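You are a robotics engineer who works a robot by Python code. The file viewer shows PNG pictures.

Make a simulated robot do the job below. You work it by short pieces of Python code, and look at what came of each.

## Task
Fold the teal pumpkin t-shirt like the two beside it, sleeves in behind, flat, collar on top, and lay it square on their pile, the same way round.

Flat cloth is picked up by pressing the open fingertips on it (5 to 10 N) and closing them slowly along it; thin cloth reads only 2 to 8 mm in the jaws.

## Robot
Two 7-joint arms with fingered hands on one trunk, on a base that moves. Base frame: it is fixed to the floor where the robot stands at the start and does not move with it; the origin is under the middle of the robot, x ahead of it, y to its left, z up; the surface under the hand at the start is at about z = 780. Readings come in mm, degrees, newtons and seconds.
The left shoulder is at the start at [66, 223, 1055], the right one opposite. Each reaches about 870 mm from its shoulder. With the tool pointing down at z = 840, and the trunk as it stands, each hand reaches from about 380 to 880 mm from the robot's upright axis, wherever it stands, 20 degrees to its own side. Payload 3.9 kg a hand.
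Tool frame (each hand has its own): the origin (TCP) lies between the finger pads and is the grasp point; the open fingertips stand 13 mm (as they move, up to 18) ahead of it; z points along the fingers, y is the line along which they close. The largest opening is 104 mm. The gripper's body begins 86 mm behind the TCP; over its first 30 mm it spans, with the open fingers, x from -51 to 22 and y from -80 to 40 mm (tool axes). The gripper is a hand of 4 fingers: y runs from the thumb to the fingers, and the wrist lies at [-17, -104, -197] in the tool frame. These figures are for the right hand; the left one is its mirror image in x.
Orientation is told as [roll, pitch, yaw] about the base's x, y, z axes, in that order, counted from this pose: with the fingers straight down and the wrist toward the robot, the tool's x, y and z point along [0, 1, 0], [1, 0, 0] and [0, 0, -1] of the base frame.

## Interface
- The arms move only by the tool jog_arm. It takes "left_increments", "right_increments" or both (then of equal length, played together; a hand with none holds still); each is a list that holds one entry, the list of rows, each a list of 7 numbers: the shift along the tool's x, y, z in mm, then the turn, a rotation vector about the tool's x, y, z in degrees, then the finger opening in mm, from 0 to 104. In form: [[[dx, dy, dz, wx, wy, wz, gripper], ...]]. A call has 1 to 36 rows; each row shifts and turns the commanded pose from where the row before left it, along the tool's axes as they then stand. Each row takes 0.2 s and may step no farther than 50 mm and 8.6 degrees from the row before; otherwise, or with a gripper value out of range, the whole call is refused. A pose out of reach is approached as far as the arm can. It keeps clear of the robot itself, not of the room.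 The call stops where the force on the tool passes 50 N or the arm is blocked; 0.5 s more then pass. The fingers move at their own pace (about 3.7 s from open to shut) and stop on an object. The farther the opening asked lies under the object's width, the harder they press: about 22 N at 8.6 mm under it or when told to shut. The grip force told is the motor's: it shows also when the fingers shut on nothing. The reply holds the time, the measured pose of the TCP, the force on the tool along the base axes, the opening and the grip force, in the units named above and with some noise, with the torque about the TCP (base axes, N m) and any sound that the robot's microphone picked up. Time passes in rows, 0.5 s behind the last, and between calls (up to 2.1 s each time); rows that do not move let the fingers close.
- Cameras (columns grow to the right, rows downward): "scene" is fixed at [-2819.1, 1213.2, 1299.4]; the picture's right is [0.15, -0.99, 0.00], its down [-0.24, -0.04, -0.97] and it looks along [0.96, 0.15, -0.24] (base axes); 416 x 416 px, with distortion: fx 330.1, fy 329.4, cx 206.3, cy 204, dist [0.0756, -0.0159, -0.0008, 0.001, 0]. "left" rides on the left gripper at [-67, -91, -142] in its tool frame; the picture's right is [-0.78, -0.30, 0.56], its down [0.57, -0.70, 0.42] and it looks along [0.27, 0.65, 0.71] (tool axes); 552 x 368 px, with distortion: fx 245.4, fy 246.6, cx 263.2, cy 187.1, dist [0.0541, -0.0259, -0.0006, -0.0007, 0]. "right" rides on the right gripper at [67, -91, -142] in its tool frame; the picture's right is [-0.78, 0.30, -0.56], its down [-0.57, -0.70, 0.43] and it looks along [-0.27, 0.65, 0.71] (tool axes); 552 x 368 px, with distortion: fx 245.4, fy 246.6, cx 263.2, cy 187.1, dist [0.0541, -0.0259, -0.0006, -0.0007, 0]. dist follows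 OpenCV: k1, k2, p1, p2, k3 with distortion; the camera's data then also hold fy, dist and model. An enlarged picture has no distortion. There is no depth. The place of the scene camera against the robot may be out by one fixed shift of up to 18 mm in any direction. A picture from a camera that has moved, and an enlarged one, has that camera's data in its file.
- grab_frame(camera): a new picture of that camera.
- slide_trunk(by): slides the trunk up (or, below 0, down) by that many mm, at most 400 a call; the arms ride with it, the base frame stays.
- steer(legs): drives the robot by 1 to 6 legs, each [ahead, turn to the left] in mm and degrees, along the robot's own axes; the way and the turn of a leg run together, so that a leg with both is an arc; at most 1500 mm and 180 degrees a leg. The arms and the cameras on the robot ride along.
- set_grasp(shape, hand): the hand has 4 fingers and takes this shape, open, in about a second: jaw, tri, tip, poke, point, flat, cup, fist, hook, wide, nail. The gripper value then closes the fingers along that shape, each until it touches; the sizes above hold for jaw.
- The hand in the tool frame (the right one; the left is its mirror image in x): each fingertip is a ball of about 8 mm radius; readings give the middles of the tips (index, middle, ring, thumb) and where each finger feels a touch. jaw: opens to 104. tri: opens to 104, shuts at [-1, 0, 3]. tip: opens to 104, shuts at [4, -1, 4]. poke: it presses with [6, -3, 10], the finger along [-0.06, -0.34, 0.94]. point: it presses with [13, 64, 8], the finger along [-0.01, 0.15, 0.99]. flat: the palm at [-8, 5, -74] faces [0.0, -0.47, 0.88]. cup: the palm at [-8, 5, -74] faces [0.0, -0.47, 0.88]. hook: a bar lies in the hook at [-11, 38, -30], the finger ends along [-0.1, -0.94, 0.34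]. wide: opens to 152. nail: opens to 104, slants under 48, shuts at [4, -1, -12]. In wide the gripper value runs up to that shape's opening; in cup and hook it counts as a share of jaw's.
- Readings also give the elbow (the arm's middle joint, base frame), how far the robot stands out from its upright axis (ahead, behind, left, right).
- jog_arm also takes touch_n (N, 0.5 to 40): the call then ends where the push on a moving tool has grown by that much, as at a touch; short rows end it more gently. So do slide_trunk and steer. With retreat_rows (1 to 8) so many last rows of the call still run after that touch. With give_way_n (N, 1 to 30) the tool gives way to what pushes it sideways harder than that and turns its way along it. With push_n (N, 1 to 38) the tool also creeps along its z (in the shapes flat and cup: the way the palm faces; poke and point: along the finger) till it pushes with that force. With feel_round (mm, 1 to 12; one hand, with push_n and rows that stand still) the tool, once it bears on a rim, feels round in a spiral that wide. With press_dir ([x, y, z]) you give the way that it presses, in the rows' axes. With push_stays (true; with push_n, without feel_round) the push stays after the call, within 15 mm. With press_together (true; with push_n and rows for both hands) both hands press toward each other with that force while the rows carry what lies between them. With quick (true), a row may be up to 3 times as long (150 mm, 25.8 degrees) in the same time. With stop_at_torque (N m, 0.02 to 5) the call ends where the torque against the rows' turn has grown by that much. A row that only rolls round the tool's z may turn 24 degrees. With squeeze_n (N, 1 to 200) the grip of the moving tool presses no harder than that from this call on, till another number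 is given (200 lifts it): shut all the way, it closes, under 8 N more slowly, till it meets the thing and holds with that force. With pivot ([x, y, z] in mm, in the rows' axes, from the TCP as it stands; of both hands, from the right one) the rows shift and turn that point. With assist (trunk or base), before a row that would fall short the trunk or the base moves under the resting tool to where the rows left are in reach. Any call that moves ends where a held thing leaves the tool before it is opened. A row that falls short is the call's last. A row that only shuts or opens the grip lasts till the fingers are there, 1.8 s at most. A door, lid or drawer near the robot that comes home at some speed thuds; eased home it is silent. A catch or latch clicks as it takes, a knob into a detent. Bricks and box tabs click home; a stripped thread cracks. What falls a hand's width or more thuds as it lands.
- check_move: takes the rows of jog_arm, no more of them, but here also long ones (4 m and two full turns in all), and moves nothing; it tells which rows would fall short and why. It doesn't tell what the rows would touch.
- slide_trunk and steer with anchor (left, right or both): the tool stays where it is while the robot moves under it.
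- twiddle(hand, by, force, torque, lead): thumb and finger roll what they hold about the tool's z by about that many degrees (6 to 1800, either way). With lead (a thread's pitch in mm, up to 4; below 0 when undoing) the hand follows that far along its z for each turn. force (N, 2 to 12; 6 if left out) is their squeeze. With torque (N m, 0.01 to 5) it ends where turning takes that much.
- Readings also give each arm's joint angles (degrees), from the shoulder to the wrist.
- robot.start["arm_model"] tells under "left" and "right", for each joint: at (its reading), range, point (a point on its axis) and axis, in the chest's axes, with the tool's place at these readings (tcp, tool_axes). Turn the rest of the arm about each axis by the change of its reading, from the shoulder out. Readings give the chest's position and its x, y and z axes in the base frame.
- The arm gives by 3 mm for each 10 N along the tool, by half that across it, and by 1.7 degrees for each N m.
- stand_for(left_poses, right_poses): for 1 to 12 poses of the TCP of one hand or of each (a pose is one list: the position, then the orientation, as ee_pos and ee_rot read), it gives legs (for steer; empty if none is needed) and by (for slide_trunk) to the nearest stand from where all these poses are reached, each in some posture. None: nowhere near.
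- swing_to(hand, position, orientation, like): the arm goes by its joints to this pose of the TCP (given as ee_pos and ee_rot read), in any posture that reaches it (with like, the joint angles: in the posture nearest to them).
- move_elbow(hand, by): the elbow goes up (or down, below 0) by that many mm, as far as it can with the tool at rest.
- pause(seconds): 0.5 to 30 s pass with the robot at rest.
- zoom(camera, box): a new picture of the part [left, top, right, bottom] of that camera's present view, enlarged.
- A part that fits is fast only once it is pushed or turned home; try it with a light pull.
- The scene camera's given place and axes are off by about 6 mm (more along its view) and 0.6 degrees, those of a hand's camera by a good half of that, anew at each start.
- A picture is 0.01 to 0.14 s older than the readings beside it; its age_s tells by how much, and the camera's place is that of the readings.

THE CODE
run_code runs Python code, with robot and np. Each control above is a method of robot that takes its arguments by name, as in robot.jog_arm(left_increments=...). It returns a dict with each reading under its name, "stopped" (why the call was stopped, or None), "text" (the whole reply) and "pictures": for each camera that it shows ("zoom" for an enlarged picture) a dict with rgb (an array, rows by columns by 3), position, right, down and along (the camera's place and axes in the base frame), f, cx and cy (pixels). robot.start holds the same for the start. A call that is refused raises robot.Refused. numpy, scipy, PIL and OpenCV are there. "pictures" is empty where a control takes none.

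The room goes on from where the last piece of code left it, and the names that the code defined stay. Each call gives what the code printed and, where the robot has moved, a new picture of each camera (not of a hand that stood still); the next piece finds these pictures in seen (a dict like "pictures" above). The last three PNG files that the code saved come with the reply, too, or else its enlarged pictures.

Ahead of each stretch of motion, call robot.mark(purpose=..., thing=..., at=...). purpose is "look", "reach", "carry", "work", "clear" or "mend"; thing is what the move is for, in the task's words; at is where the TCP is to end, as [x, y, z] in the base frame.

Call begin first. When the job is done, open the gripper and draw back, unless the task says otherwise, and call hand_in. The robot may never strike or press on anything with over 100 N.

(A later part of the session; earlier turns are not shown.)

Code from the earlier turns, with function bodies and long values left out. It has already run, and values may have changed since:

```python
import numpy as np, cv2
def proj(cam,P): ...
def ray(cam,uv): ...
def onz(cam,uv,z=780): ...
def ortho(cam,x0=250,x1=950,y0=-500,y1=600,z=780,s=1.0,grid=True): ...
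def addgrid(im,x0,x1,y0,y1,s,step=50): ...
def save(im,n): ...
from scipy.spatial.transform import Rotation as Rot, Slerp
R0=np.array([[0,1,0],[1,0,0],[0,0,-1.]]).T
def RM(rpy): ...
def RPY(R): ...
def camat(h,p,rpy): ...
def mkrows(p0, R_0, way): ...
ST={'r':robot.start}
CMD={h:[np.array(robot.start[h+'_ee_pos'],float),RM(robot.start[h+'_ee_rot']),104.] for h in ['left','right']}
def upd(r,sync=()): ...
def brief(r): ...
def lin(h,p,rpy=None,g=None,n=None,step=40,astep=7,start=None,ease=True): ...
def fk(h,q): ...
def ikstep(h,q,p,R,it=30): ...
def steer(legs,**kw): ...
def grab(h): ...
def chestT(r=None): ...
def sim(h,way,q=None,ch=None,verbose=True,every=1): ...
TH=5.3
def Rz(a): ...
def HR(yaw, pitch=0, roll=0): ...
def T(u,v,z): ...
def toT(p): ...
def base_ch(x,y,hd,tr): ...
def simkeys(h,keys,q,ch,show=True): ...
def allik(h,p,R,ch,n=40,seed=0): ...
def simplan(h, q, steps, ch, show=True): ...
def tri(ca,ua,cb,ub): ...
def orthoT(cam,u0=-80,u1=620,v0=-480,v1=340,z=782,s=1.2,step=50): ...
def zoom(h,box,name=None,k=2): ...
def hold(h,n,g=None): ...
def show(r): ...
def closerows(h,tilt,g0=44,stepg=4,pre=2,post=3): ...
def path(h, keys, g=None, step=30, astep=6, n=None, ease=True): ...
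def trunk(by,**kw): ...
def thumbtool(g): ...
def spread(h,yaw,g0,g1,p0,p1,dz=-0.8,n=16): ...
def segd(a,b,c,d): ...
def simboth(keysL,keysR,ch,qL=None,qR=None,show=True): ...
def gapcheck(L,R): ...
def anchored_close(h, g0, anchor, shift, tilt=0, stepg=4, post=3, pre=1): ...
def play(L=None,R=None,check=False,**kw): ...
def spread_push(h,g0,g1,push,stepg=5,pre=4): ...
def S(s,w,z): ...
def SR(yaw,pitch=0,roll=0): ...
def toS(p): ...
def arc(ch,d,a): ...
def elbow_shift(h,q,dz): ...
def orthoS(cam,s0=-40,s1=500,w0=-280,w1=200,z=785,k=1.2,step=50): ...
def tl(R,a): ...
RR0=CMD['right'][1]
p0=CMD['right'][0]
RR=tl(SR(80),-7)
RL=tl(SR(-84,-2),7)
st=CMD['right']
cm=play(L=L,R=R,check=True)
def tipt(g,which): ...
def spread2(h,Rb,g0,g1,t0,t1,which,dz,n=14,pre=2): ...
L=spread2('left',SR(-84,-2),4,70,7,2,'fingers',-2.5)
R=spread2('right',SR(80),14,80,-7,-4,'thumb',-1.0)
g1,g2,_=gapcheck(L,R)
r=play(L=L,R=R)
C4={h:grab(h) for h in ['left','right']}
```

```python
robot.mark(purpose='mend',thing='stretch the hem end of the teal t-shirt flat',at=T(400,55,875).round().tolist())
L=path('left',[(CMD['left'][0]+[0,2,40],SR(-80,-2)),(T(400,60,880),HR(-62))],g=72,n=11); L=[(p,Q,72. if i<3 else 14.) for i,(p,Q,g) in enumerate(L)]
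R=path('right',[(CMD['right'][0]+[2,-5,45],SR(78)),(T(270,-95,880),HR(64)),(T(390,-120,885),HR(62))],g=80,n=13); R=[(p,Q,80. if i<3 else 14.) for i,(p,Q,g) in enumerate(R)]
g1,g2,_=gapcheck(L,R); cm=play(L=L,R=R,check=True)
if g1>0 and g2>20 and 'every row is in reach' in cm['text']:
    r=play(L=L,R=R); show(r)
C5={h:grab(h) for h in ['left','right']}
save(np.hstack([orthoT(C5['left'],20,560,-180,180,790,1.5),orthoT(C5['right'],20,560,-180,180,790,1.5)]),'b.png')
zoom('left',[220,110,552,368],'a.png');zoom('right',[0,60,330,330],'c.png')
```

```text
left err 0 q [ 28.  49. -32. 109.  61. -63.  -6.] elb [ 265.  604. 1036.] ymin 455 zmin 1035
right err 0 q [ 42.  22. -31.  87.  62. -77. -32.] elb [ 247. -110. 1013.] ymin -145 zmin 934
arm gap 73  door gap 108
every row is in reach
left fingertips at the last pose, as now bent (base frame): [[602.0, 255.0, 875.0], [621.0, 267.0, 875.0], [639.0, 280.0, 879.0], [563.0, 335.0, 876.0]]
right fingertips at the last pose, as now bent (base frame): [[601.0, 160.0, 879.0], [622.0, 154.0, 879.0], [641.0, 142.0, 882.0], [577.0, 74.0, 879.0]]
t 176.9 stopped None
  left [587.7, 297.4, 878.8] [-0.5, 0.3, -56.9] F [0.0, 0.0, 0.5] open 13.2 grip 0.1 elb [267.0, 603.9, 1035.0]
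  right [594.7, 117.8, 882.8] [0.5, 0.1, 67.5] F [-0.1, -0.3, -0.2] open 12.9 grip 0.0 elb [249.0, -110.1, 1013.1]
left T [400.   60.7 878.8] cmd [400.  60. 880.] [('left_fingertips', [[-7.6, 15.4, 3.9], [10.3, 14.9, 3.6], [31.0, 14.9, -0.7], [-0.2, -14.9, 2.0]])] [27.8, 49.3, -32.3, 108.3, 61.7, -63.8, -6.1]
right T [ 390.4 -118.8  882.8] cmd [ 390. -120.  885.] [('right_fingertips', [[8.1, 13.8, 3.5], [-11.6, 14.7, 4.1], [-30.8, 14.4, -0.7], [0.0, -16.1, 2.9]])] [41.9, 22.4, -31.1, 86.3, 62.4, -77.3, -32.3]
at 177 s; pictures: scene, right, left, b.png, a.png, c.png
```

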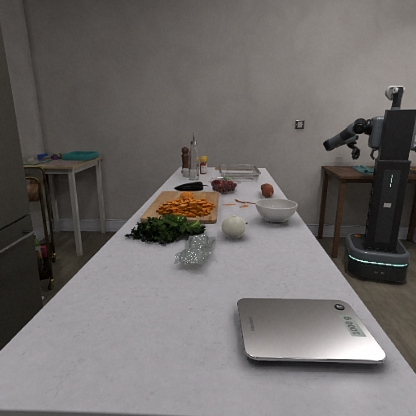

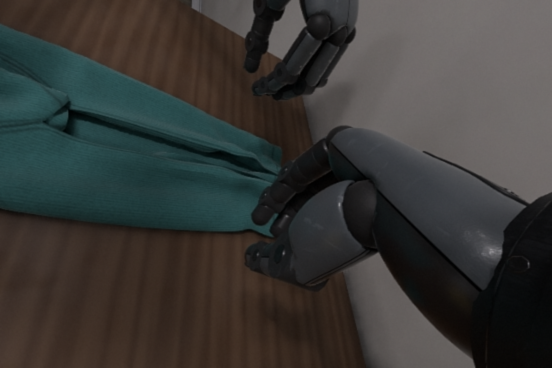

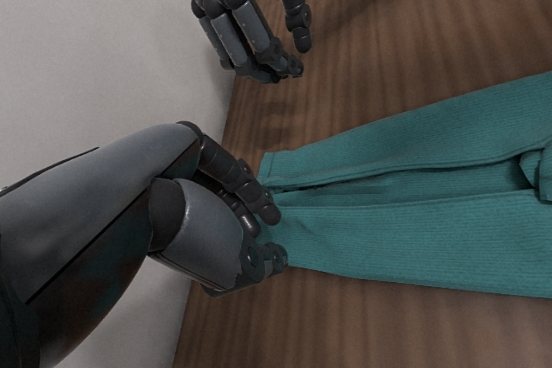

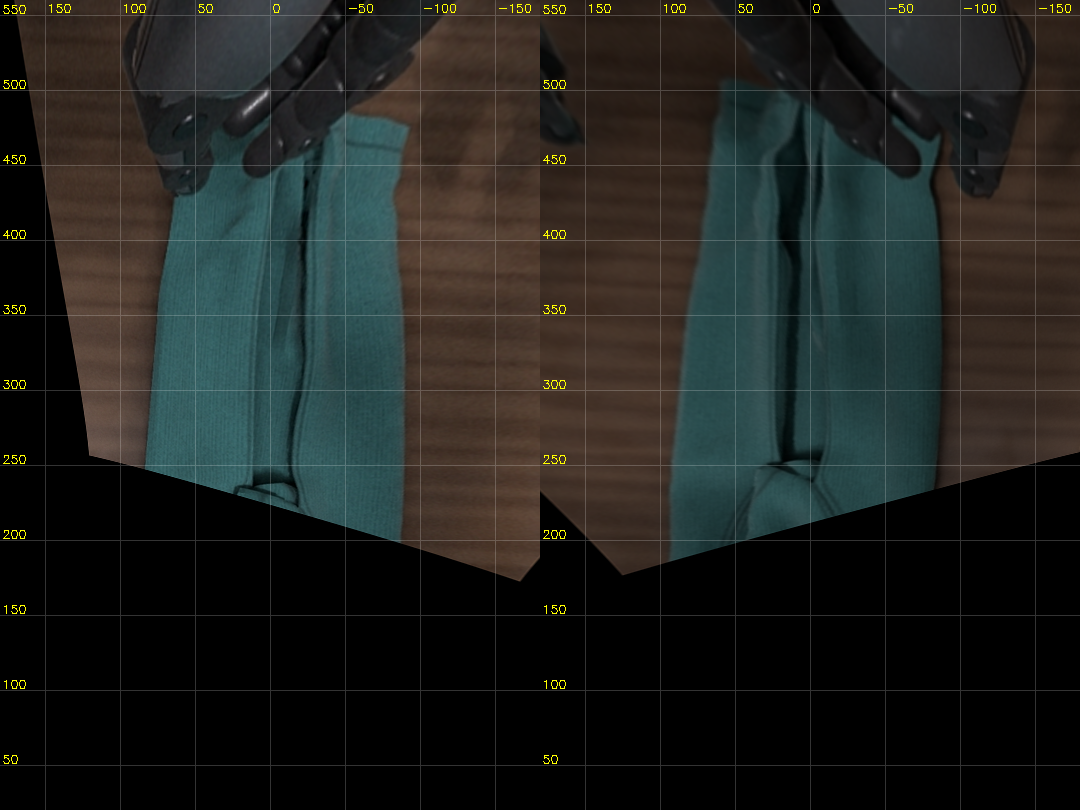

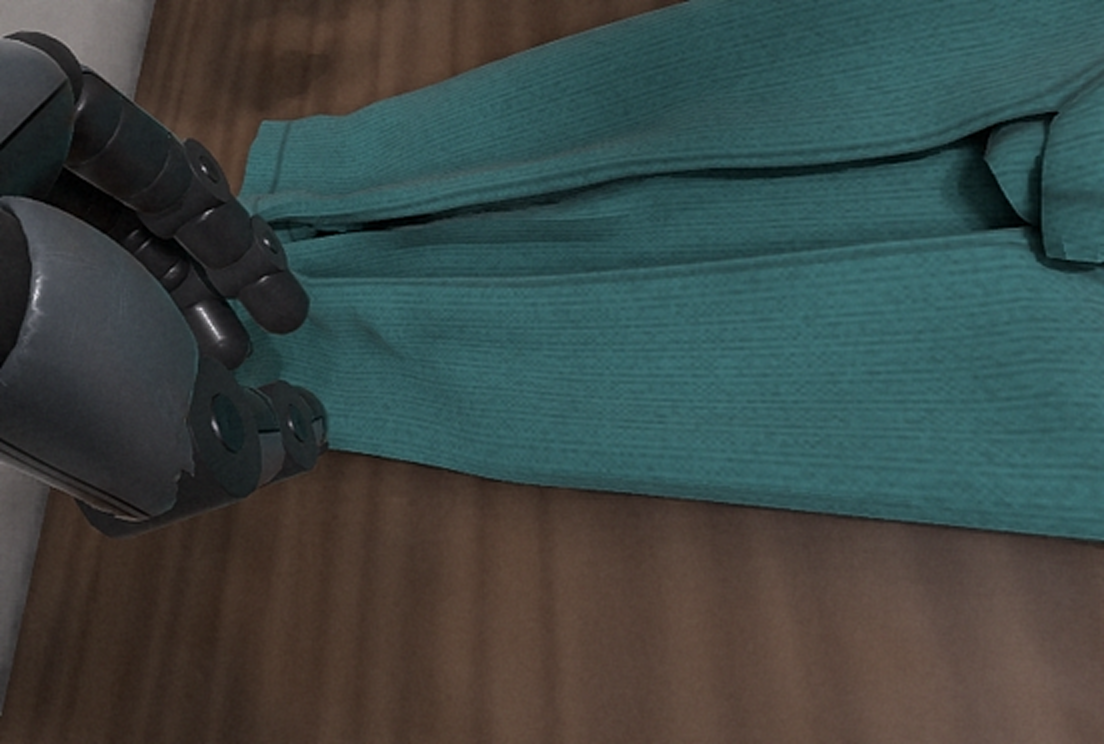

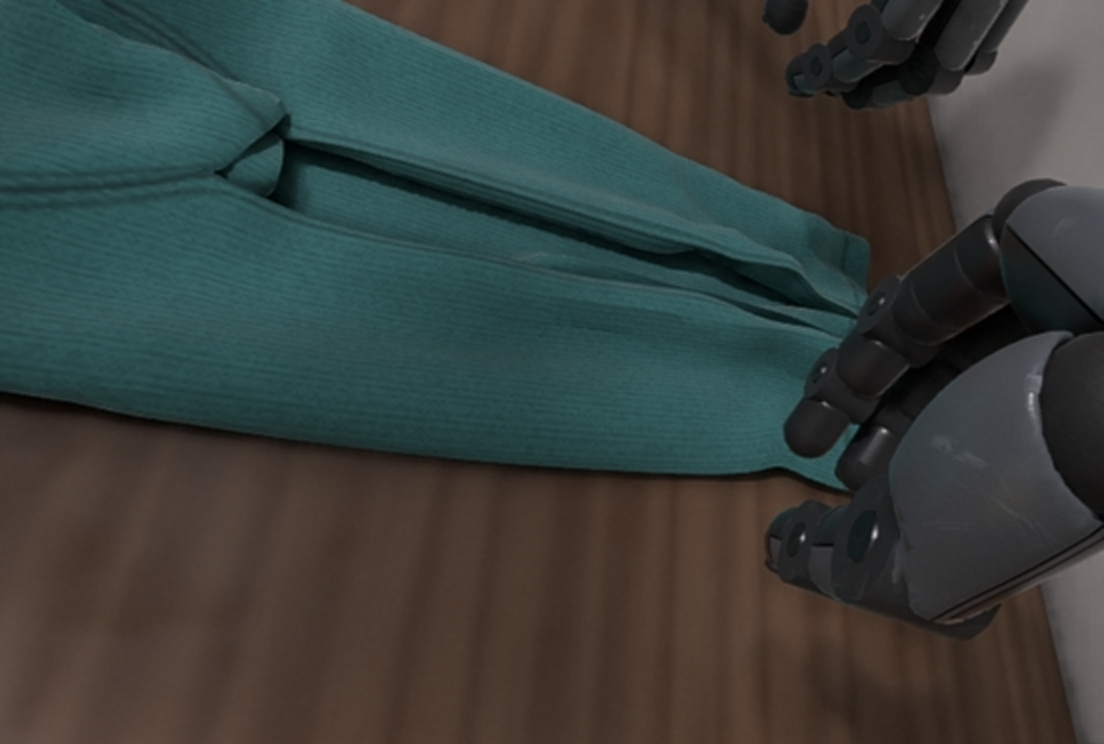

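```python
robot.mark(purpose='mend',thing='stretch the hem end of the teal t-shirt flat',at=T(438,-15,797).round().tolist())
RL=tl(HR(-88,-2),-1)
L=path('left',[(T(432,-8,850),HR(-82,-2)),(T(438,-15,803),RL)],g=44,n=13); L=hold('left',2)+L[:]
R=path('right',[(T(250,-115,885),HR(72)),(T(135,-5,865),HR(88))],g=84,n=15)
g1,g2,_=gapcheck(L,R); cm=play(L=L+[(T(438,-15,792),RL,44)],R=R,check=True)
if g1>0 and g2>20 and 'every row is in reach' in cm['text']:
    r=play(L=L,R=R)
    r=play(L=hold('left',7),push_n=7); print(r['left_wrist_torque'])
    if r['left_contact_force'][2]>4:
        p,Rm,_=CMD['left']
        r=play(L=[(p,Rm,float(g)) for g in (48,52,56,60,64,68,72,72)],push_n=7); show(r)
C6={h:grab(h) for h in ['left','right']}
save(np.hstack([orthoT(C6['left'],-20,560,-180,180,790,1.5),orthoT(C6['right'],-20,560,-180,180,790,1.5)]),'b.png')
zoom('left',[180,110,480,368],'a.png')
```

```text
left err 0 q [ 43.  33. -41.  77.  76. -62. -46.] elb [ 327.  513. 1032.] ymin 513 zmin 1032
right err 0 q [ 17.  29. -46. 132.  56. -84. -29.] elb [ 128. -143.  950.] ymin -165 zmin 950
arm gap 101  door gap 85
every row is in reach
left fingertips at the last pose, as now bent (base frame): [[626.0, 210.0, 787.0], [645.0, 212.0, 788.0], [665.0, 215.0, 792.0], [630.0, 241.0, 788.0]]
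right fingertips at the last pose, as now bent (base frame): [[321.0, 221.0, 860.0], [340.0, 223.0, 860.0], [360.0, 224.0, 864.0], [331.0, 191.0, 861.0]]
t 180.3 stopped None
  left [632.3, 226.4, 801.6] [1.9, -1.2, -82.7] F [-0.2, 0.2, 0.4] open 42.9 grip 0.1 elb [326.0, 512.0, 1030.9]
  right [330.3, 207.7, 864.0] [0.2, 0.1, 93.2] F [0.0, -0.4, 0.0] open 85.1 grip 0.0 elb [126.9, -141.0, 949.0]
t 181.8 stopped None
  left [632.9, 226.0, 794.7] [2.0, -1.2, -82.7] F [-0.3, 0.5, 6.0] open 43.6 grip 0.0 elb [326.0, 509.0, 1030.3]
  right [330.1, 207.5, 864.1] [0.2, 0.0, 93.2] F [-0.1, -0.3, -0.1] open 85.1 grip 0.2 elb [126.9, -141.0, 949.0]
[0.1, 0.0, 0.02]
t 184.3 stopped None
  left [632.9, 224.7, 793.6] [1.8, -1.0, -82.7] F [-0.5, 0.8, 8.8] open 72.9 grip 7.3 elb [326.9, 506.9, 1030.0]
  right [329.7, 207.4, 864.3] [0.1, 0.0, 93.2] F [0.3, -0.1, 0.2] open 85.1 grip 0.0 elb [126.1, -141.1, 949.0]
left T [438.3 -15.9 793.6] cmd [438.3 -15.9 793.6] [('left_fingertips', [[-11.0, 43.3, 3.9], [10.9, 45.5, 3.6], [32.9, 40.4, 0.2], [-0.2, -44.7, 2.7]])] [42.4, 31.9, -41.3, 74.6, 76.2, -61.4, -47.0]
right T [134.8  -5.1 864.3] cmd [135.  -5. 865.] [('right_fingertips', [[10.8, 49.9, 3.6], [-11.3, 50.3, 4.3], [-33.9, 48.6, 0.3], [-0.5, -50.5, 2.5]])] [16.8, 28.7, -46.2, 131.5, 55.3, -84.4, -29.2]
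at 185 s; pictures: scene, right, left, b.png, a.png
```

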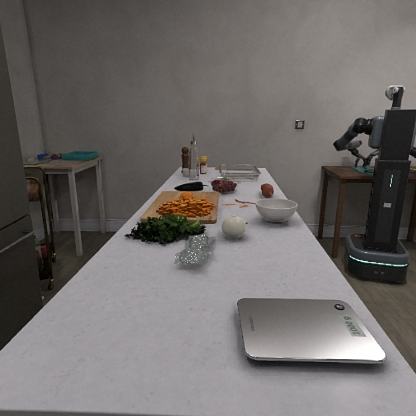

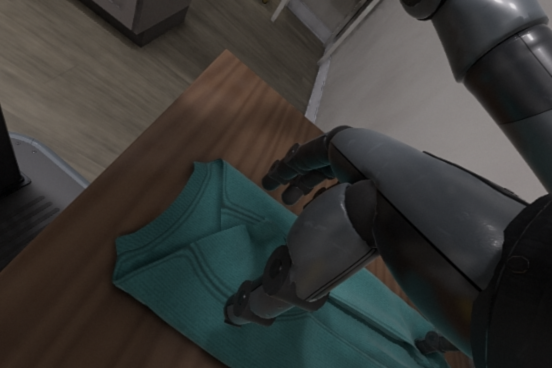

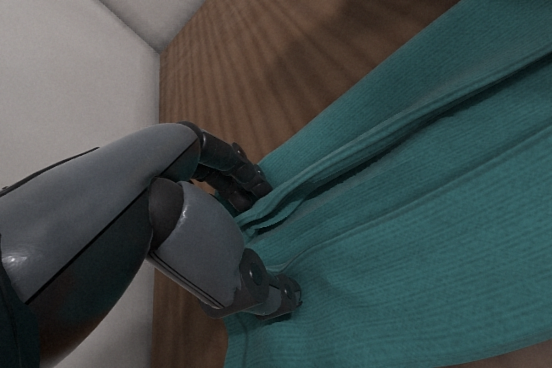

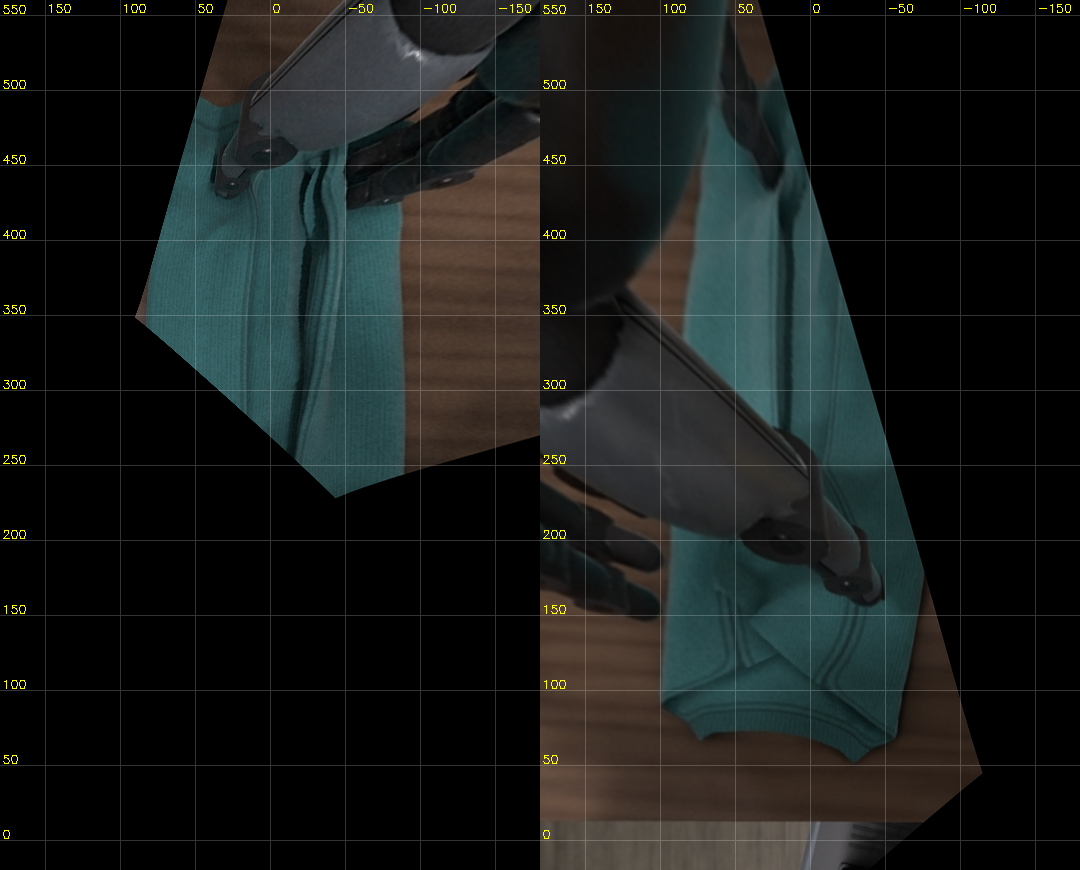

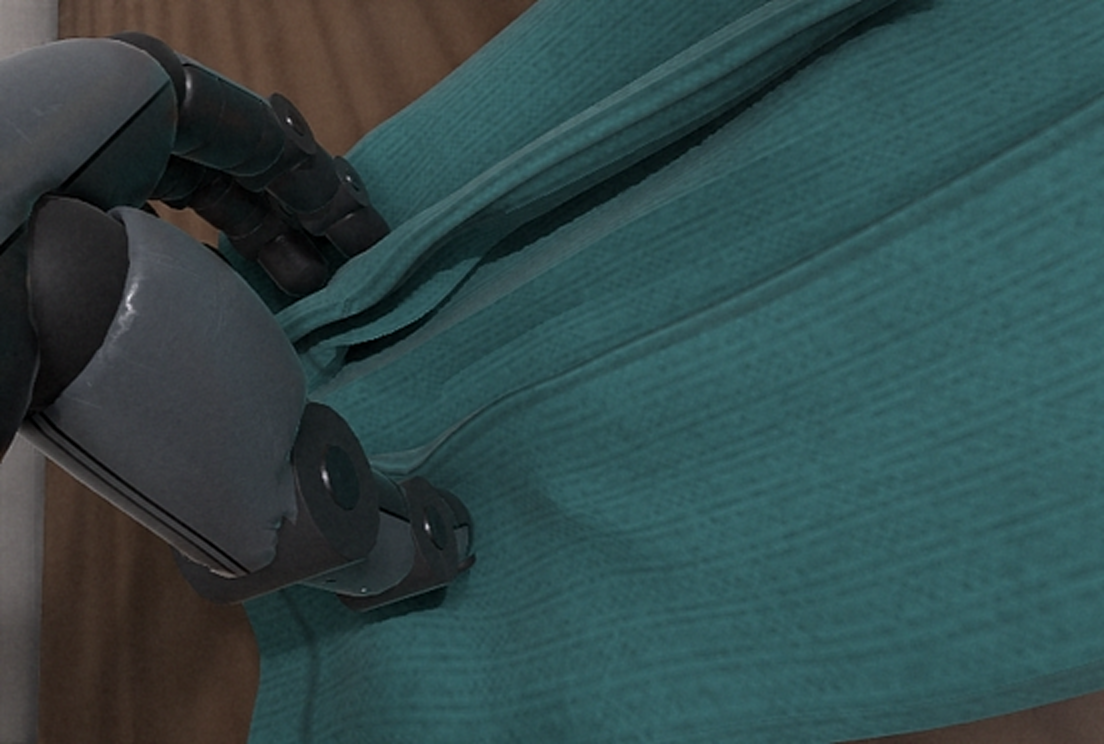

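```python
robot.mark(purpose='work',thing='slide the teal t-shirt to the table edge',at=T(54,-6,797).round().tolist())
RR=tl(HR(84),-1)
L=path('left',[(T(432,-8,835),HR(-86,-2)),(T(330,120,900),HR(-70))],g=72,n=9); L=[(p,Q,72. if i<3 else 52.) for i,(p,Q,g) in enumerate(L)]
R=hold('right',2)+lin('right',T(160,12,804),RR,g=84,n=7)
R2=lin('right',T(54,-6,797),tl(HR(90),-1),g=84,n=14,start=[R[-1][0],RR,84])
g1,g2,_=gapcheck(L,R+R2); cm=play(L=L,R=R+R2,check=True)
if g1>0 and g2>20 and 'every row is in reach' in cm['text']:
    r=play(L=L,R=R)
    r=play(R=hold('right',6),push_n=5); print(r['right_wrist_torque'])
    if r['right_contact_force'][2]>2.5:
        r=play(R=lin('right',T(54,-6,CMD['right'][0][2]),tl(HR(90),-1),g=84,n=14),push_n=4); show(r)
C7={h:grab(h) for h in ['left','right']}
save(np.hstack([orthoT(C7['left'],-100,480,-180,180,788,1.4),orthoT(C7['right'],-100,480,-180,180,788,1.4)]),'b.png')
```

```text
left err 0 q [ 14.  63. -21. 124.  73. -63. -14.] elb [ 203.  664. 1065.] ymin 515 zmin 1034
right err 0 q [  3.  36. -55. 136.  45. -74. -36.] elb [  44. -167.  949.] ymin -167 zmin 939
arm gap 124  door gap 91
every row is in reach
left fingertips at the last pose, as now bent (base frame): [[520.0, 312.0, 892.0], [540.0, 318.0, 892.0], [558.0, 333.0, 896.0], [496.0, 387.0, 893.0]]
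right fingertips at the last pose, as now bent (base frame): [[234.0, 248.0, 793.0], [256.0, 250.0, 793.0], [279.0, 251.0, 796.0], [254.0, 148.0, 792.0]]
t 187.2 stopped None
  left [512.3, 351.1, 896.1] [0.1, -0.3, -64.8] F [-0.1, -0.1, 0.4] open 51.2 grip 0.1 elb [200.9, 662.9, 1059.9]
  right [353.2, 227.2, 802.9] [0.5, -1.3, 89.4] F [-0.2, -0.3, 0.0] open 85.1 grip 0.1 elb [121.9, -125.0, 940.0]
t 188.7 stopped None
  left [512.7, 350.8, 895.8] [0.0, -0.2, -64.9] F [-0.1, 0.2, 0.1] open 51.2 grip 0.1 elb [201.9, 663.2, 1060.1]
  right [353.4, 227.2, 795.4] [0.4, -1.3, 89.4] F [0.4, -0.2, 4.6] open 85.1 grip 0.0 elb [121.1, -124.0, 940.0]
[-0.12, 0.0, 0.0]
t 192.0 stopped None
  left [512.8, 350.7, 895.8] [0.0, -0.2, -64.9] F [-0.2, 0.2, 0.4] open 51.2 grip 0.0 elb [201.9, 663.2, 1060.1]
  right [249.9, 199.3, 794.6] [-0.5, -0.9, 95.3] F [1.2, -0.2, 3.8] open 83.2 grip 0.0 elb [47.9, -172.0, 952.0]
left T [330.4 120.7 895.8] cmd [330. 120. 900.] [('left_fingertips', [[-10.1, 33.1, 3.8], [11.1, 32.9, 3.5], [32.1, 33.7, 0.5], [0.1, -33.8, 3.8]])] [12.6, 61.7, -20.8, 124.0, 72.6, -63.3, -15.2]
right T [ 54.6  -5.8 794.6] cmd [ 54.6  -5.8 794.6] [('right_fingertips', [[10.8, 49.9, 3.6], [-11.3, 50.3, 4.3], [-33.9, 48.6, 0.3], [-0.5, -50.5, 2.5]])] [3.5, 37.4, -55.9, 136.5, 44.6, -72.8, -35.1]
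at 192 s; pictures: scene, right, left, b.png
```

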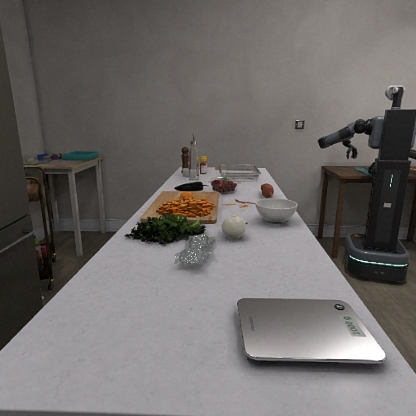

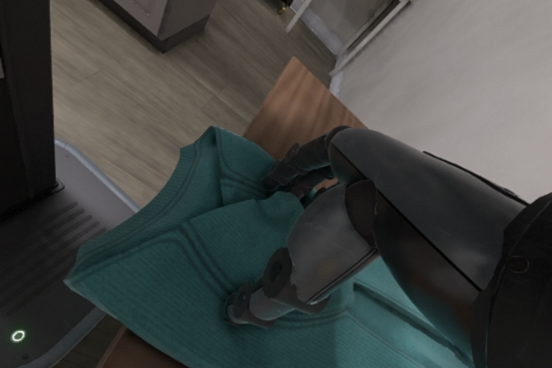

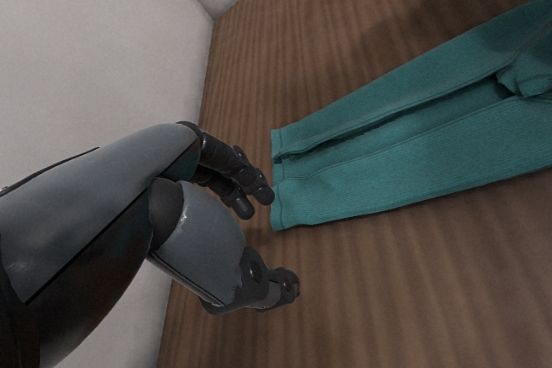

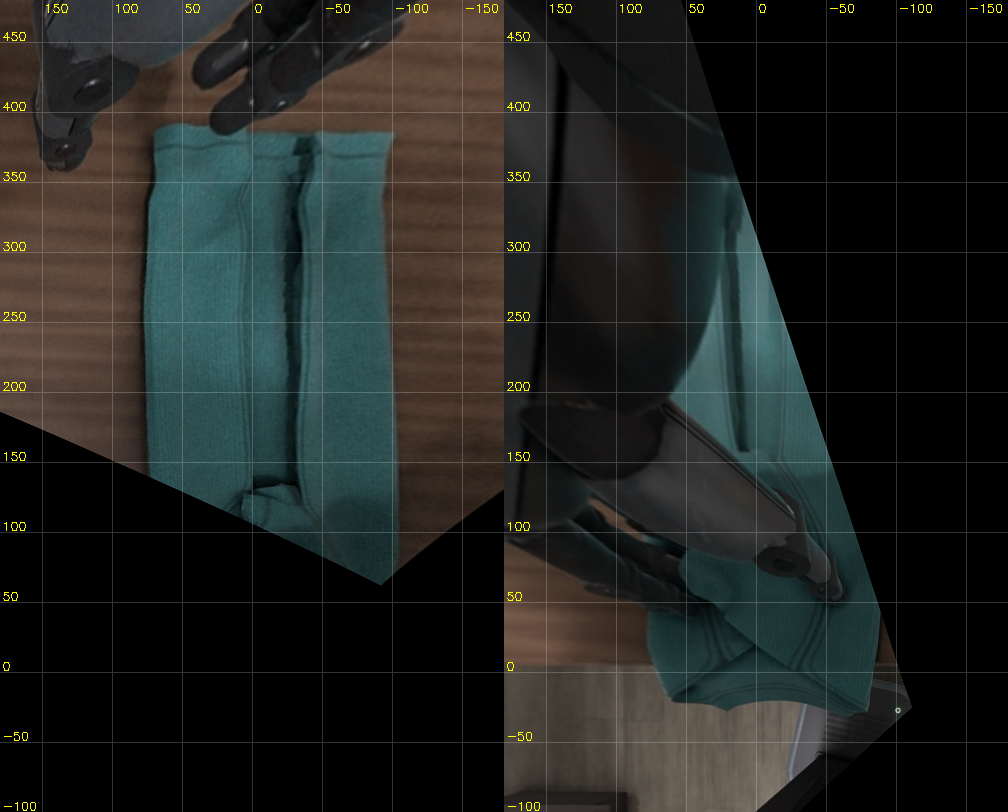

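```python
def FR(pitch,splay,yaw=0):
    # splay>0: fingers lean to the left (use for the right hand); rotation about the closing axis
    return Rz(TH+yaw)@Rot.from_euler('y',pitch,degrees=True).as_matrix()@Rot.from_euler('x',splay,degrees=True).as_matrix()@R0
ch=chestT(); print(toT(ch[0]).round())
qa=simboth([(T(330,120,896),HR(-70))],[(T(60,-40,870),HR(75))],ch,show=False)
VC=-10
for back,fw,dz in ((230,150,0),(260,180,-50)):
    c2=arc(ch,-back,12.7); c2=(c2[0]+[0,0,dz],c2[1]); print('=====',toT(c2[0]).round())
    def K(u,z,p,w=58,sp=20): return (T(u,VC+w,z),FR(p,-sp)),(T(u,VC-w,z),FR(p,sp))
    ks=[K(-70,850,-45,90),K(-65,775,-60),K(-12,775,-60),K(0,850,-50),K(80,940,-25)]
    q=simboth([k[0] for k in ks],[k[1] for k in ks],c2,*qa)
    c3=arc(c2,fw,0)
    ks=[K(80+fw,940,5),K(320,880,20),K(350,812,30),K(400,830,30)]
    q=simboth([k[0] for k in ks],[k[1] for k in ks],c3,*q)
```

```text
[-199.   36. 1195.]
===== [-427.   62. 1195.]
l [-70.  80. 850.] err 0 [-59.  -2. -44. 125. -15.   7.  -0.] elb [-414.  363. 1021.] zmin 960 ymin 363
r [ -70. -100.  850.] err 50 [-62. -23.  -6. 142.  78. -46. -78.] elb [-356.  133. 1027.] zmin 922 ymin -71
   gap 95
l [-65.  48. 775.] err 0 [-46.  -5. -38.  96.  -9.  38.  -6.] elb [-364.  368.  974.] zmin 974 ymin 363
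r [-65. -68. 775.] err 0 [ -50.  -23.    6.  114.  113.  -57. -116.] elb [-325.  119.  989.] zmin 989 ymin 119
   gap 31
l [-12.  48. 775.] err 0 [-38.  -8. -35.  93.  -8.  33.  -5.] elb [-328.  366.  952.] zmin 952 ymin 366
r [-12. -68. 775.] err 0 [ -41.  -22.    7.  111.  109.  -51. -113.] elb [-295.  110.  964.] zmin 964 ymin 110
   gap 31
l [  0.  48. 850.] err 0 [-46. -11. -41. 114. -14.   8.  -3.] elb [-353.  340.  977.] zmin 953 ymin 340
r [  0. -68. 850.] err 0 [-48. -17. -10. 134.  76. -34. -77.] elb [-327.   98.  981.] zmin 966 ymin 96
   gap 31
l [ 80.  48. 940.] err 0 [-20. -23. -38. 122. -26. -51.  13.] elb [-232.  314.  942.] zmin 942 ymin 297
r [ 80. -68. 940.] err 0 [-16. -23. -14. 135.   2. -63.  -9.] elb [-195.  122.  933.] zmin 933 ymin 102
   gap 31
l [230.  48. 940.] err 0 [  8. -23. -23. 115. -16. -93.  25.] elb [ 33. 344. 939.] zmin 934 ymin 329
r [230. -68. 940.] err 0 [  11.  -22.   -1.  124.   -6. -101.    6.] elb [ 70. 137. 937.] zmin 929 ymin 135
   gap 31
l [320.  48. 880.] err 0 [ 33. -19.  -3.  83.  -3. -93.  29.] elb [135. 366. 977.] zmin 940 ymin 345
r [320. -68. 880.] err 0 [ 32. -13.  11.  90.   1. -99.  13.] elb [165. 109. 966.] zmin 938 ymin 109
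   gap 31
l [350.  48. 812.] err 0 [ 45. -14.   3.  56.   5. -85.  30.] elb [ 183.  387. 1011.] zmin 978 ymin 367
r [350. -68. 812.] err 0 [ 41.  -7.  14.  64.   5. -92.  15.] elb [209.  91. 994.] zmin 967 ymin 91
   gap 31
l [400.  48. 830.] err 0 [ 63.  -8.   4.  31.  13. -76.  30.] elb [ 235.  397. 1081.] zmin 1013 ymin 387
r [400. -68. 830.] err 0 [ 55.  -1.  15.  44.  10. -86.  16.] elb [ 258.   82. 1048.] zmin 996 ymin 82
   gap 31
===== [-457.   65. 1145.]
l [-70.  80. 850.] err 0 [-56.  -5. -46. 129. -26.  -2.   9.] elb [-429.  354.  960.] zmin 899 ymin 354
r [ -70. -100.  850.] err 72 [-58. -23. -11. 144.  62. -45. -64.] elb [-376.  133.  965.] zmin 872 ymin -68
   gap 95
l [-65.  48. 775.] err 0 [-48. -10. -38. 103. -20.  30.   1.] elb [-393.  343.  934.] zmin 934 ymin 343
r [-65. -68. 775.] err 0 [ -51.  -23.    1.  124.  105.  -50. -107.] elb [-356.  123.  942.] zmin 942 ymin 123
   gap 31
l [-12.  48. 775.] err 0 [-39. -14. -34.  99. -19.  26.   2.] elb [-352.  342.  909.] zmin 909 ymin 342
r [-12. -68. 775.] err 0 [ -40.  -22.    3.  120.  100.  -45. -102.] elb [-322.  112.  914.] zmin 914 ymin 112
   gap 31
l [  0.  48. 850.] err 0 [-43. -15. -42. 117. -25.  -1.   7.] elb [-363.  329.  921.] zmin 910 ymin 329
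r [  0. -68. 850.] err 0 [-44. -23. -12. 138.  56. -38. -63.] elb [-331.  126.  925.] zmin 914 ymin 105
   gap 31
l [ 80.  48. 940.] err 0 [ -6. -23. -33. 121. -25. -61.  17.] elb [-205.  324.  884.] zmin 884 ymin 307
r [ 80. -68. 940.] err 0 [ -2. -23.  -8. 134.  -1. -72.  -5.] elb [-167.  124.  880.] zmin 879 ymin 122
   gap 31
l [260.  48. 940.] err 0 [ 21. -23. -17. 111. -13. -99.  27.] elb [ 86. 349. 908.] zmin 884 ymin 341
r [260. -68. 940.] err 0 [  24.  -20.    5.  120.   -5. -107.    9.] elb [124. 139. 905.] zmin 880 ymin 139
   gap 31
l [320.  48. 880.] err 0 [ 37. -20.  -2.  85.  -3. -99.  30.] elb [149. 365. 940.] zmin 909 ymin 349
r [320. -68. 880.] err 0 [  37.  -13.   13.   93.   -0. -106.   14.] elb [182. 118. 930.] zmin 906 ymin 118
   gap 31
l [350.  48. 812.] err 0 [ 47. -15.   3.  62.   4. -93.  31.] elb [187. 384. 967.] zmin 940 ymin 366
r [350. -68. 812.] err 0 [  44.   -7.   16.   69.    4. -100.   16.] elb [216. 100. 952.] zmin 931 ymin 100
   gap 31
l [400.  48. 830.] err 0 [ 62.  -9.   6.  41.  11. -85.  32.] elb [ 233.  397. 1028.] zmin 969 ymin 385
r [400. -68. 830.] err 0 [ 56.  -1.  17.  51.   8. -94.  17.] elb [ 260.   89. 1002.] zmin 954 ymin 89
   gap 31
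at 192 s; pictures: none, as the robot has not moved
```

```python
def runkeys(h,q,keys,ch,n=12):
    c,A=ch; out=[]
    for p,R in keys:
        p0,R0_,_,_=fk(h,q); w=lin(h,p,R,40,n=n,start=[A@p0+c,A@R0_,40]); o=sim(h,w,q=q,ch=ch,verbose=False); q=o[-1][0]; out+=o
    return q,out
def summ(o):
    Q=np.array([a[0] for a in o]); E=np.array([a[2][3] for a in o])
    return 'err %.0f j1 %.0f j2min %.0f j4 %.0f..%.0f j6 %.0f..%.0f j7 %.0f..%.0f elb y %.0f..%.0f z %.0f'%(max(a[1] for a in o),Q[:,0].min(),Q[:,1].min(),Q[:,3].min(),Q[:,3].max(),Q[:,5].min(),Q[:,5].max(),Q[:,6].min(),Q[:,6].max(),E[:,1].min(),E[:,1].max(),E[:,2].min())
for back,fw,dz in ((380,280,0),(380,280,-100),(430,330,-50)):
  c2=arc(ch,-back,12.7); c2=(c2[0]+[0,0,dz],c2[1]); c3=arc(c2,fw,0); print('=====',toT(c2[0]).round())
  for h,i,q0 in (('left',0,qa[0]),('right',1,qa[1])):
    for es in (0,80,160):
        q=elbow_shift(h,q0,es) if es else q0
        q,o1=runkeys(h,q,[K(-80,830,-55,80)[i],K(-65,770,-75)[i],K(-12,770,-75)[i],K(10,850,-55)[i],K(50,905,-25)[i]],c2)
        qg=o1[35][0]
        q,o2=runkeys(h,q,[K(300,900,5)[i],K(335,860,20)[i],K(350,812,30)[i],K(400,830,30)[i]],c3)
        print(h[0],es,summ(o1),'|',summ(o2),qg.round())
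```

```text
===== [-576.   79. 1195.]
l 0 err 18 j1 -30 j2min -23 j4 57..130 j6 -59..52 j7 -12..19 elb y 329..702 z 912 | err 10 j1 7 j2min -23 j4 14..97 j6 -85..-47 j7 19..39 elb y 361..430 z 938 [ -0. -11. -26.  57.   6.  52. -11.]
l 80 err 8 j1 -31 j2min -23 j4 54..130 j6 -45..54 j7 -6..22 elb y 329..731 z 919 | err 10 j1 7 j2min -23 j4 14..97 j6 -85..-47 j7 19..39 elb y 361..430 z 938 [ -1. -16. -17.  54.  -7.  53.  -5.]
l 160 err 2 j1 -33 j2min -23 j4 52..130 j6 -45..56 j7 -0..48 elb y 314..736 z 918 | err 10 j1 7 j2min -23 j4 14..97 j6 -85..-47 j7 19..39 elb y 361..431 z 938 [ -0. -21.  -8.  52. -19.  56.  -0.]
r 0 err 8 j1 -35 j2min -23 j4 77..144 j6 -91..-16 j7 -131..-13 elb y -71..125 z 907 | err 0 j1 10 j2min -23 j4 29..111 j6 -94..-60 j7 -12..13 elb y 90..152 z 936 [  -4.  -15.   26.   77.  124.  -60. -131.]
r 80 err 8 j1 -35 j2min -23 j4 77..144 j6 -90..-13 j7 -131..-13 elb y -80..125 z 907 | err 0 j1 10 j2min -23 j4 29..111 j6 -94..-60 j7 -12..13 elb y 90..152 z 936 [  -4.  -14.   25.   77.  124.  -60. -131.]
r 160 err 8 j1 -35 j2min -23 j4 77..144 j6 -90..-13 j7 -131..-13 elb y -80..125 z 907 | err 0 j1 10 j2min -23 j4 29..111 j6 -94..-60 j7 -12..13 elb y 90..152 z 936 [  -4.  -14.   25.   77.  124.  -60. -131.]
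===== [-576.   79. 1095.]
l 0 err 2 j1 -34 j2min -23 j4 82..134 j6 -61..37 j7 -12..21 elb y 325..703 z 817 | err 0 j1 17 j2min -23 j4 29..105 j6 -98..-63 j7 21..33 elb y 360..402 z 850 [-12. -17. -23.  82. -13.  35.  -2.]
l 80 err 0 j1 -34 j2min -23 j4 79..133 j6 -61..41 j7 -6..28 elb y 319..732 z 818 | err 0 j1 17 j2min -23 j4 29..105 j6 -98..-63 j7 21..33 elb y 360..402 z 850 [-13. -23. -18.  79. -26.  38.   5.]
l 160 err 2 j1 -38 j2min -23 j4 79..132 j6 -61..41 j7 -1..59 elb y 306..737 z 817 | err 0 j1 17 j2min -23 j4 29..105 j6 -98..-63 j7 21..33 elb y 360..402 z 850 [-13. -23. -18.  79. -26.  38.   5.]
r 0 err 30 j1 -34 j2min -23 j4 103..144 j6 -92..-29 j7 -113..-5 elb y -66..127 z 816 | err 0 j1 20 j2min -21 j4 45..117 j6 -106..-74 j7 -4..16 elb y 97..149 z 847 [ -12.  -21.   18.  103.  110.  -49. -113.]
r 80 err 30 j1 -34 j2min -23 j4 103..144 j6 -91..-29 j7 -113..-5 elb y -75..127 z 816 | err 0 j1 20 j2min -21 j4 45..117 j6 -106..-74 j7 -4..16 elb y 97..149 z 847 [ -12.  -21.   18.  103.  110.  -49. -113.]
r 160 err 30 j1 -34 j2min -23 j4 103..144 j6 -91..-29 j7 -113..-5 elb y -75..127 z 816 | err 0 j1 20 j2min -21 j4 45..117 j6 -106..-74 j7 -4..16 elb y 97..149 z 847 [ -12.  -21.   18.  103.  110.  -49. -113.]
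===== [-626.   84. 1145.]
l 0 err 14 j1 -23 j2min -23 j4 61..129 j6 -60..44 j7 -12..21 elb y 335..703 z 859 | err 0 j1 21 j2min -23 j4 16..95 j6 -92..-52 j7 21..33 elb y 367..409 z 907 [  4. -16. -18.  61.  -2.  44.  -7.]
l 80 err 14 j1 -23 j2min -23 j4 58..129 j6 -50..46 j7 -6..25 elb y 333..732 z 860 | err 0 j1 21 j2min -23 j4 16..95 j6 -92..-52 j7 21..33 elb y 367..409 z 907 [  4. -21. -11.  58. -15.  46.  -1.]
l 160 err 14 j1 -24 j2min -23 j4 57..129 j6 -50..46 j7 -1..51 elb y 322..736 z 859 | err 0 j1 21 j2min -23 j4 16..95 j6 -92..-52 j7 21..33 elb y 367..409 z 907 [  4. -22.  -9.  57. -17.  46.   0.]
r 0 err 8 j1 -28 j2min -21 j4 82..144 j6 -92..-16 j7 -124..-10 elb y -69..123 z 855 | err 0 j1 24 j2min -20 j4 39..106 j6 -100..-65 j7 -9..14 elb y 100..156 z 903 [   1.  -14.   24.   82.  119.  -52. -124.]
r 80 err 8 j1 -28 j2min -21 j4 82..144 j6 -90..-13 j7 -124..-9 elb y -77..120 z 855 | err 0 j1 24 j2min -19 j4 40..106 j6 -100..-65 j7 -8..14 elb y 99..153 z 901 [   1.  -14.   24.   82.  120.  -52. -124.]
r 160 err 8 j1 -28 j2min -21 j4 82..144 j6 -90..-13 j7 -124..-9 elb y -77..120 z 855 | err 0 j1 24 j2min -19 j4 40..106 j6 -100..-65 j7 -8..14 elb y 99..153 z 901 [   1.  -14.   24.   82.  120.  -52. -124.]
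at 192 s; pictures: none, as the robot has not moved
```

```python
for back,fw,dz in ((330,240,-60),(330,240,-140)):
  c2=arc(ch,-back,12.7); c2=(c2[0]+[0,0,dz],c2[1]); c3=arc(c2,fw,0); print('=====',toT(c2[0]).round())
  for h,i in (('left',0),('right',1)):
    p,R=K(-65,770,-75)[i]
    sols=allik(h,p,R,c2,n=40)
    sols=[s for s in sols if s[0][1]>0 and s[0][5]<0]
    for q0,e in sorted(sols,key=lambda a:a[0][1])[::max(1,len(sols)//4)]:
        q,o1=runkeys(h,q0,[K(-12,770,-75)[i],K(10,850,-55)[i],K(50,905,-25)[i]],c2)
        q,o2=runkeys(h,q,[K(300,900,5)[i],K(335,860,20)[i],K(350,812,30)[i],K(400,830,30)[i]],c3)
        print(h[0],q0.round(),e.round(),summ(o1),'|',summ(o2))
```

```text
===== [-526.   73. 1135.]
l [ -15.   10.  -32.   87. -164.  -45.  171.] [-345.  483.  852.] err 100 j1 -18 j2min -23 j4 80..118 j6 -45..57 j7 152..172 elb y 329..483 z 846 | err 165 j1 -0 j2min -23 j4 28..118 j6 59..93 j7 172..172 elb y 361..449 z 870
l [  51.   26. -121.   81.  -65. -103.  147.] [-64. 545. 960.] err 0 j1 51 j2min 25 j4 74..119 j6 -103..-59 j7 130..152 elb y 540..630 z 961 | err 0 j1 79 j2min 21 j4 47..119 j6 -59..-42 j7 50..129 elb y 492..652 z 1125
l [  50.   26. -120.   81.  -66. -103.  146.] [-65. 546. 960.] err 0 j1 50 j2min 25 j4 74..119 j6 -102..-59 j7 129..151 elb y 541..631 z 960 | err 0 j1 78 j2min 21 j4 47..119 j6 -59..-43 j7 50..128 elb y 492..652 z 1124
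l [  40.   30. -106.   80.  -79.  -93.  143.] [-105.  569.  933.] err 0 j1 40 j2min 29 j4 74..119 j6 -93..-61 j7 116..148 elb y 561..640 z 934 | err 0 j1 63 j2min 20 j4 48..119 j6 -64..-55 j7 52..115 elb y 497..662 z 1079
r [ -21.   28.  -19.   94. -164.  -47. -170.] [-319. -121.  884.] err 0 j1 -21 j2min 24 j4 88..120 j6 -47..55 j7 -172..-165 elb y -138..-103 z 870 | err 0 j1 5 j2min 19 j4 38..118 j6 57..93 j7 -169..-157 elb y -81..8 z 874
r [  -9.   43.  -39.   90. -135.  -57.  172.] [-255. -176.  910.] err 0 j1 -9 j2min 41 j4 83..126 j6 -57..-16 j7 92..172 elb y -237..-169 z 906 | err 0 j1 24 j2min 38 j4 60..126 j6 -71..-41 j7 41..91 elb y -215..-46 z 1039
r [  56.   45. -134.   88.  -67. -110.  162.] [  -8. -128. 1018.] err 0 j1 56 j2min 44 j4 82..121 j6 -109..-38 j7 158..167 elb y -193..-119 z 1019 | err 5 j1 90 j2min 39 j4 57..121 j6 -52..-8 j7 33..157 elb y -169..-16 z 1172
r [  -6.   46.  -46.   89. -129.  -61.  169.] [-236. -185.  918.] err 0 j1 -9 j2min 42 j4 83..126 j6 -61..-17 j7 93..172 elb y -237..-170 z 910 | err 0 j1 24 j2min 38 j4 60..126 j6 -71..-41 j7 41..92 elb y -216..-46 z 1041
r [  51.   48. -126.   88.  -74. -105.  161.] [ -26. -147. 1010.] err 0 j1 51 j2min 47 j4 81..122 j6 -104..-37 j7 150..165 elb y -210..-136 z 1010 | err 2 j1 90 j2min 39 j4 57..122 j6 -52..-8 j7 33..149 elb y -186..-16 z 1172
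r [  13.   54.  -73.   88. -107.  -76.  161.] [-157. -200.  952.] err 0 j1 14 j2min 51 j4 82..125 j6 -76..-38 j7 113..164 elb y -246..-185 z 948 | err 0 j1 43 j2min 41 j4 60..126 j6 -63..-38 j7 40..112 elb y -221..-46 z 1108
r [  17.   55.  -79.   88. -104.  -79.  160.] [-143. -199.  958.] err 0 j1 17 j2min 52 j4 81..125 j6 -78..-37 j7 117..164 elb y -246..-184 z 955 | err 0 j1 47 j2min 42 j4 60..126 j6 -61..-37 j7 40..115 elb y -220..-44 z 1120
===== [-526.   73. 1055.]
l [ -20.   11.  -30.  104. -164.  -32.  168.] [-372.  482.  778.] err 131 j1 -20 j2min -23 j4 98..126 j6 -32..70 j7 153..172 elb y 327..482 z 768 | err 185 j1 10 j2min -23 j4 39..124 j6 72..103 j7 172..172 elb y 363..444 z 798
l [  62.   32. -123.   99.  -60. -106.  140.] [-32. 563. 938.] err 0 j1 62 j2min 32 j4 93..126 j6 -106..-59 j7 127..145 elb y 562..635 z 939 | err 0 j1 91 j2min 26 j4 54..126 j6 -64..-47 j7 53..126 elb y 508..656 z 1090
l [   5.   33.  -60.   98. -112.  -57.  137.] [-255.  589.  800.] err 0 j1 5 j2min 19 j4 92..122 j6 -74..-36 j7 60..140 elb y 527..588 z 784 | err 0 j1 29 j2min 6 j4 48..120 j6 -100..-76 j7 45..60 elb y 453..546 z 822
l [  15.   36.  -71.   98. -102.  -65.  134.] [-212.  605.  818.] err 0 j1 15 j2min 32 j4 91..123 j6 -73..-50 j7 75..138 elb y 583..606 z 818 | err 0 j1 37 j2min 12 j4 51..122 j6 -93..-74 j7 50..74 elb y 480..603 z 868
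r [ -27.   29.  -14.  112. -164.  -35. -169.] [-346. -131.  819.] err 0 j1 -26 j2min 26 j4 105..128 j6 -35..68 j7 -169..-159 elb y -138..-111 z 795 | err 0 j1 14 j2min 22 j4 43..122 j6 70..101 j7 -165..-153 elb y -89..1 z 814
r [ -18.   45.  -28.  107. -135.  -45.  170.] [-290. -189.  846.] err 0 j1 -17 j2min -8 j4 101..127 j6 -45..78 j7 146..172 elb y -189..53 z 765 | err 98 j1 15 j2min -11 j4 49..125 j6 81..111 j7 172..172 elb y 42..92 z 784
r [  67.   54. -137.  105.  -69. -108.  157.] [   3. -152. 1003.] err 0 j1 67 j2min 53 j4 99..129 j6 -108..-32 j7 147..162 elb y -211..-144 z 1004 | err 0 j1 99 j2min 43 j4 61..128 j6 -57..-16 j7 35..145 elb y -182..-24 z 1141
r [  64.   56. -134.  105.  -71. -106.  156.] [  -5. -161.  999.] err 0 j1 65 j2min 55 j4 99..129 j6 -106..-32 j7 143..161 elb y -218..-152 z 999 | err 0 j1 99 j2min 43 j4 61..129 j6 -57..-16 j7 35..141 elb y -188..-24 z 1141
r [ 19.  66. -77. 106. -98. -75. 153.] [-142. -231.  925.] err 0 j1 19 j2min 63 j4 99..133 j6 -75..-39 j7 109..157 elb y -256..-218 z 919 | err 0 j1 57 j2min 46 j4 65..133 j6 -69..-39 j7 43..107 elb y -225..-59 z 1074
at 192 s; pictures: none, as the robot has not moved
```

```python
robot.mark(purpose='reach',thing='shoulders of the teal t-shirt at the table edge',at=T(-110,-85,830).round().tolist())
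R=lin('right',T(62,-30,875),HR(75),g=84,n=5); R=[(p,Q,84. if i<2 else 56.) for i,(p,Q,g) in enumerate(R)]
r=play(R=R)
r=steer([[-320,12.7]])
ch=chestT(); print(toT(ch[0]).round())
PRE={'left':K(-110,815,-70,80)[0],'right':K(-110,815,-70,80)[1]}; QP={}
for h,i,like in (('left',0,[22,32,-85,82,-90,-75,138]),('right',1,[20,52,-85,86,-100,-78,152])):
    q,e=ikstep(h,like,ch[1].T@(PRE[h][0]-ch[0]),ch[1].T@PRE[h][1],it=60); QP[h]=q; print(h,q.round(),e)
    q0=np.array(ST['r'][h+'_joint angles'])
    for t in np.linspace(0,1,7):
        p,R,pts,_=fk(h,q0+(q-q0)*t); print('   ',toT(ch[1]@p+ch[0]).round(),(pts[3]@ch[1].T+ch[0]).round())
    q,o1=runkeys(h,q,[K(-65,770,-75)[i],K(-12,770,-75)[i],K(10,850,-55)[i],K(50,905,-25)[i]],ch); print(o1[23][0].round())
    q,o2=runkeys(h,q,[K(300,900,5)[i],K(335,860,20)[i],K(350,812,30)[i],K(400,830,30)[i]],arc(ch,250,0))
    print(summ(o1),'|',summ(o2),o2[0][2][3].round())
```

```text
t 194.9 stopped None
  left [513.1, 351.1, 895.7] [0.0, -0.2, -64.9] F [-0.1, 0.1, 0.5] open 51.2 grip 0.0 elb [201.9, 663.2, 1060.1]
  right [258.6, 175.8, 873.2] [0.3, 0.0, 80.5] F [-0.1, 0.1, 0.0] open 55.4 grip 0.1 elb [260.9, -201.1, 1288.0]
t 197.5 stopped None
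  left [153.8, 468.5, 896.4] [0.0, -0.2, -52.2] F [-0.3, 0.1, 0.6] open 51.2 grip 0.0 elb [-217.0, 705.0, 1059.9]
  right [-55.5, 242.4, 873.2] [0.3, 0.1, 93.2] F [-0.7, -0.2, 0.2] open 55.8 grip 0.1 elb [31.0, -124.1, 1288.2]
  base [-323.1, 224.8, 5.3] [570.0, 240.0, 550.0, 450.0]
[-514.   72. 1195.]
left [ 19.  37. -89.  88. -97. -81. 141.] 0.02002548286752079
    [-16. 271. 896.] [-218.  705. 1060.]
    [  1. 315. 828.] [-212.  691. 1039.]
    [ 14. 338. 786.] [-206.  676. 1020.]
    [ 26. 329. 771.] [-200.  659. 1003.]
    [ 26. 277. 779.] [-196.  642.  987.]
    [-10. 181. 798.] [-192.  624.  974.]
    [-110.   70.  815.] [-189.  606.  962.]
[ 26.  22. -86.  58. -98. -80. 155.]
err 0 j1 19 j2min 22 j4 58..113 j6 -83..-54 j7 100..155 elb y 535..621 z 942 | err 0 j1 36 j2min 17 j4 51..114 j6 -67..-58 j7 53..99 elb y 504..644 z 1023 [ 145.  643. 1023.]
right [  16.   61.  -87.   94. -101.  -83.  159.] 0.04070570678005211
    [-245.   65.  873.] [  29. -124. 1288.]
    [-180.   79.  852.] [  30. -141. 1232.]
    [-119.   78.  840.] [  17. -158. 1179.]
    [-72.  54. 834.] [  -9. -176. 1130.]
    [-50.  12. 830.] [ -46. -193. 1089.]
    [-61. -40. 824.] [ -92. -207. 1058.]
    [-110.  -90.  815.] [-144. -220. 1038.]
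[  23.   43.  -83.   67. -102.  -82.  169.]
err 0 j1 16 j2min 43 j4 67..119 j6 -85..-37 j7 127..169 elb y -237..-150 z 989 | err 0 j1 44 j2min 42 j4 63..122 j6 -52..-34 j7 41..125 elb y -213..-47 z 1155 [ 175. -213. 1155.]
at 197 s; pictures: scene, right, left
```

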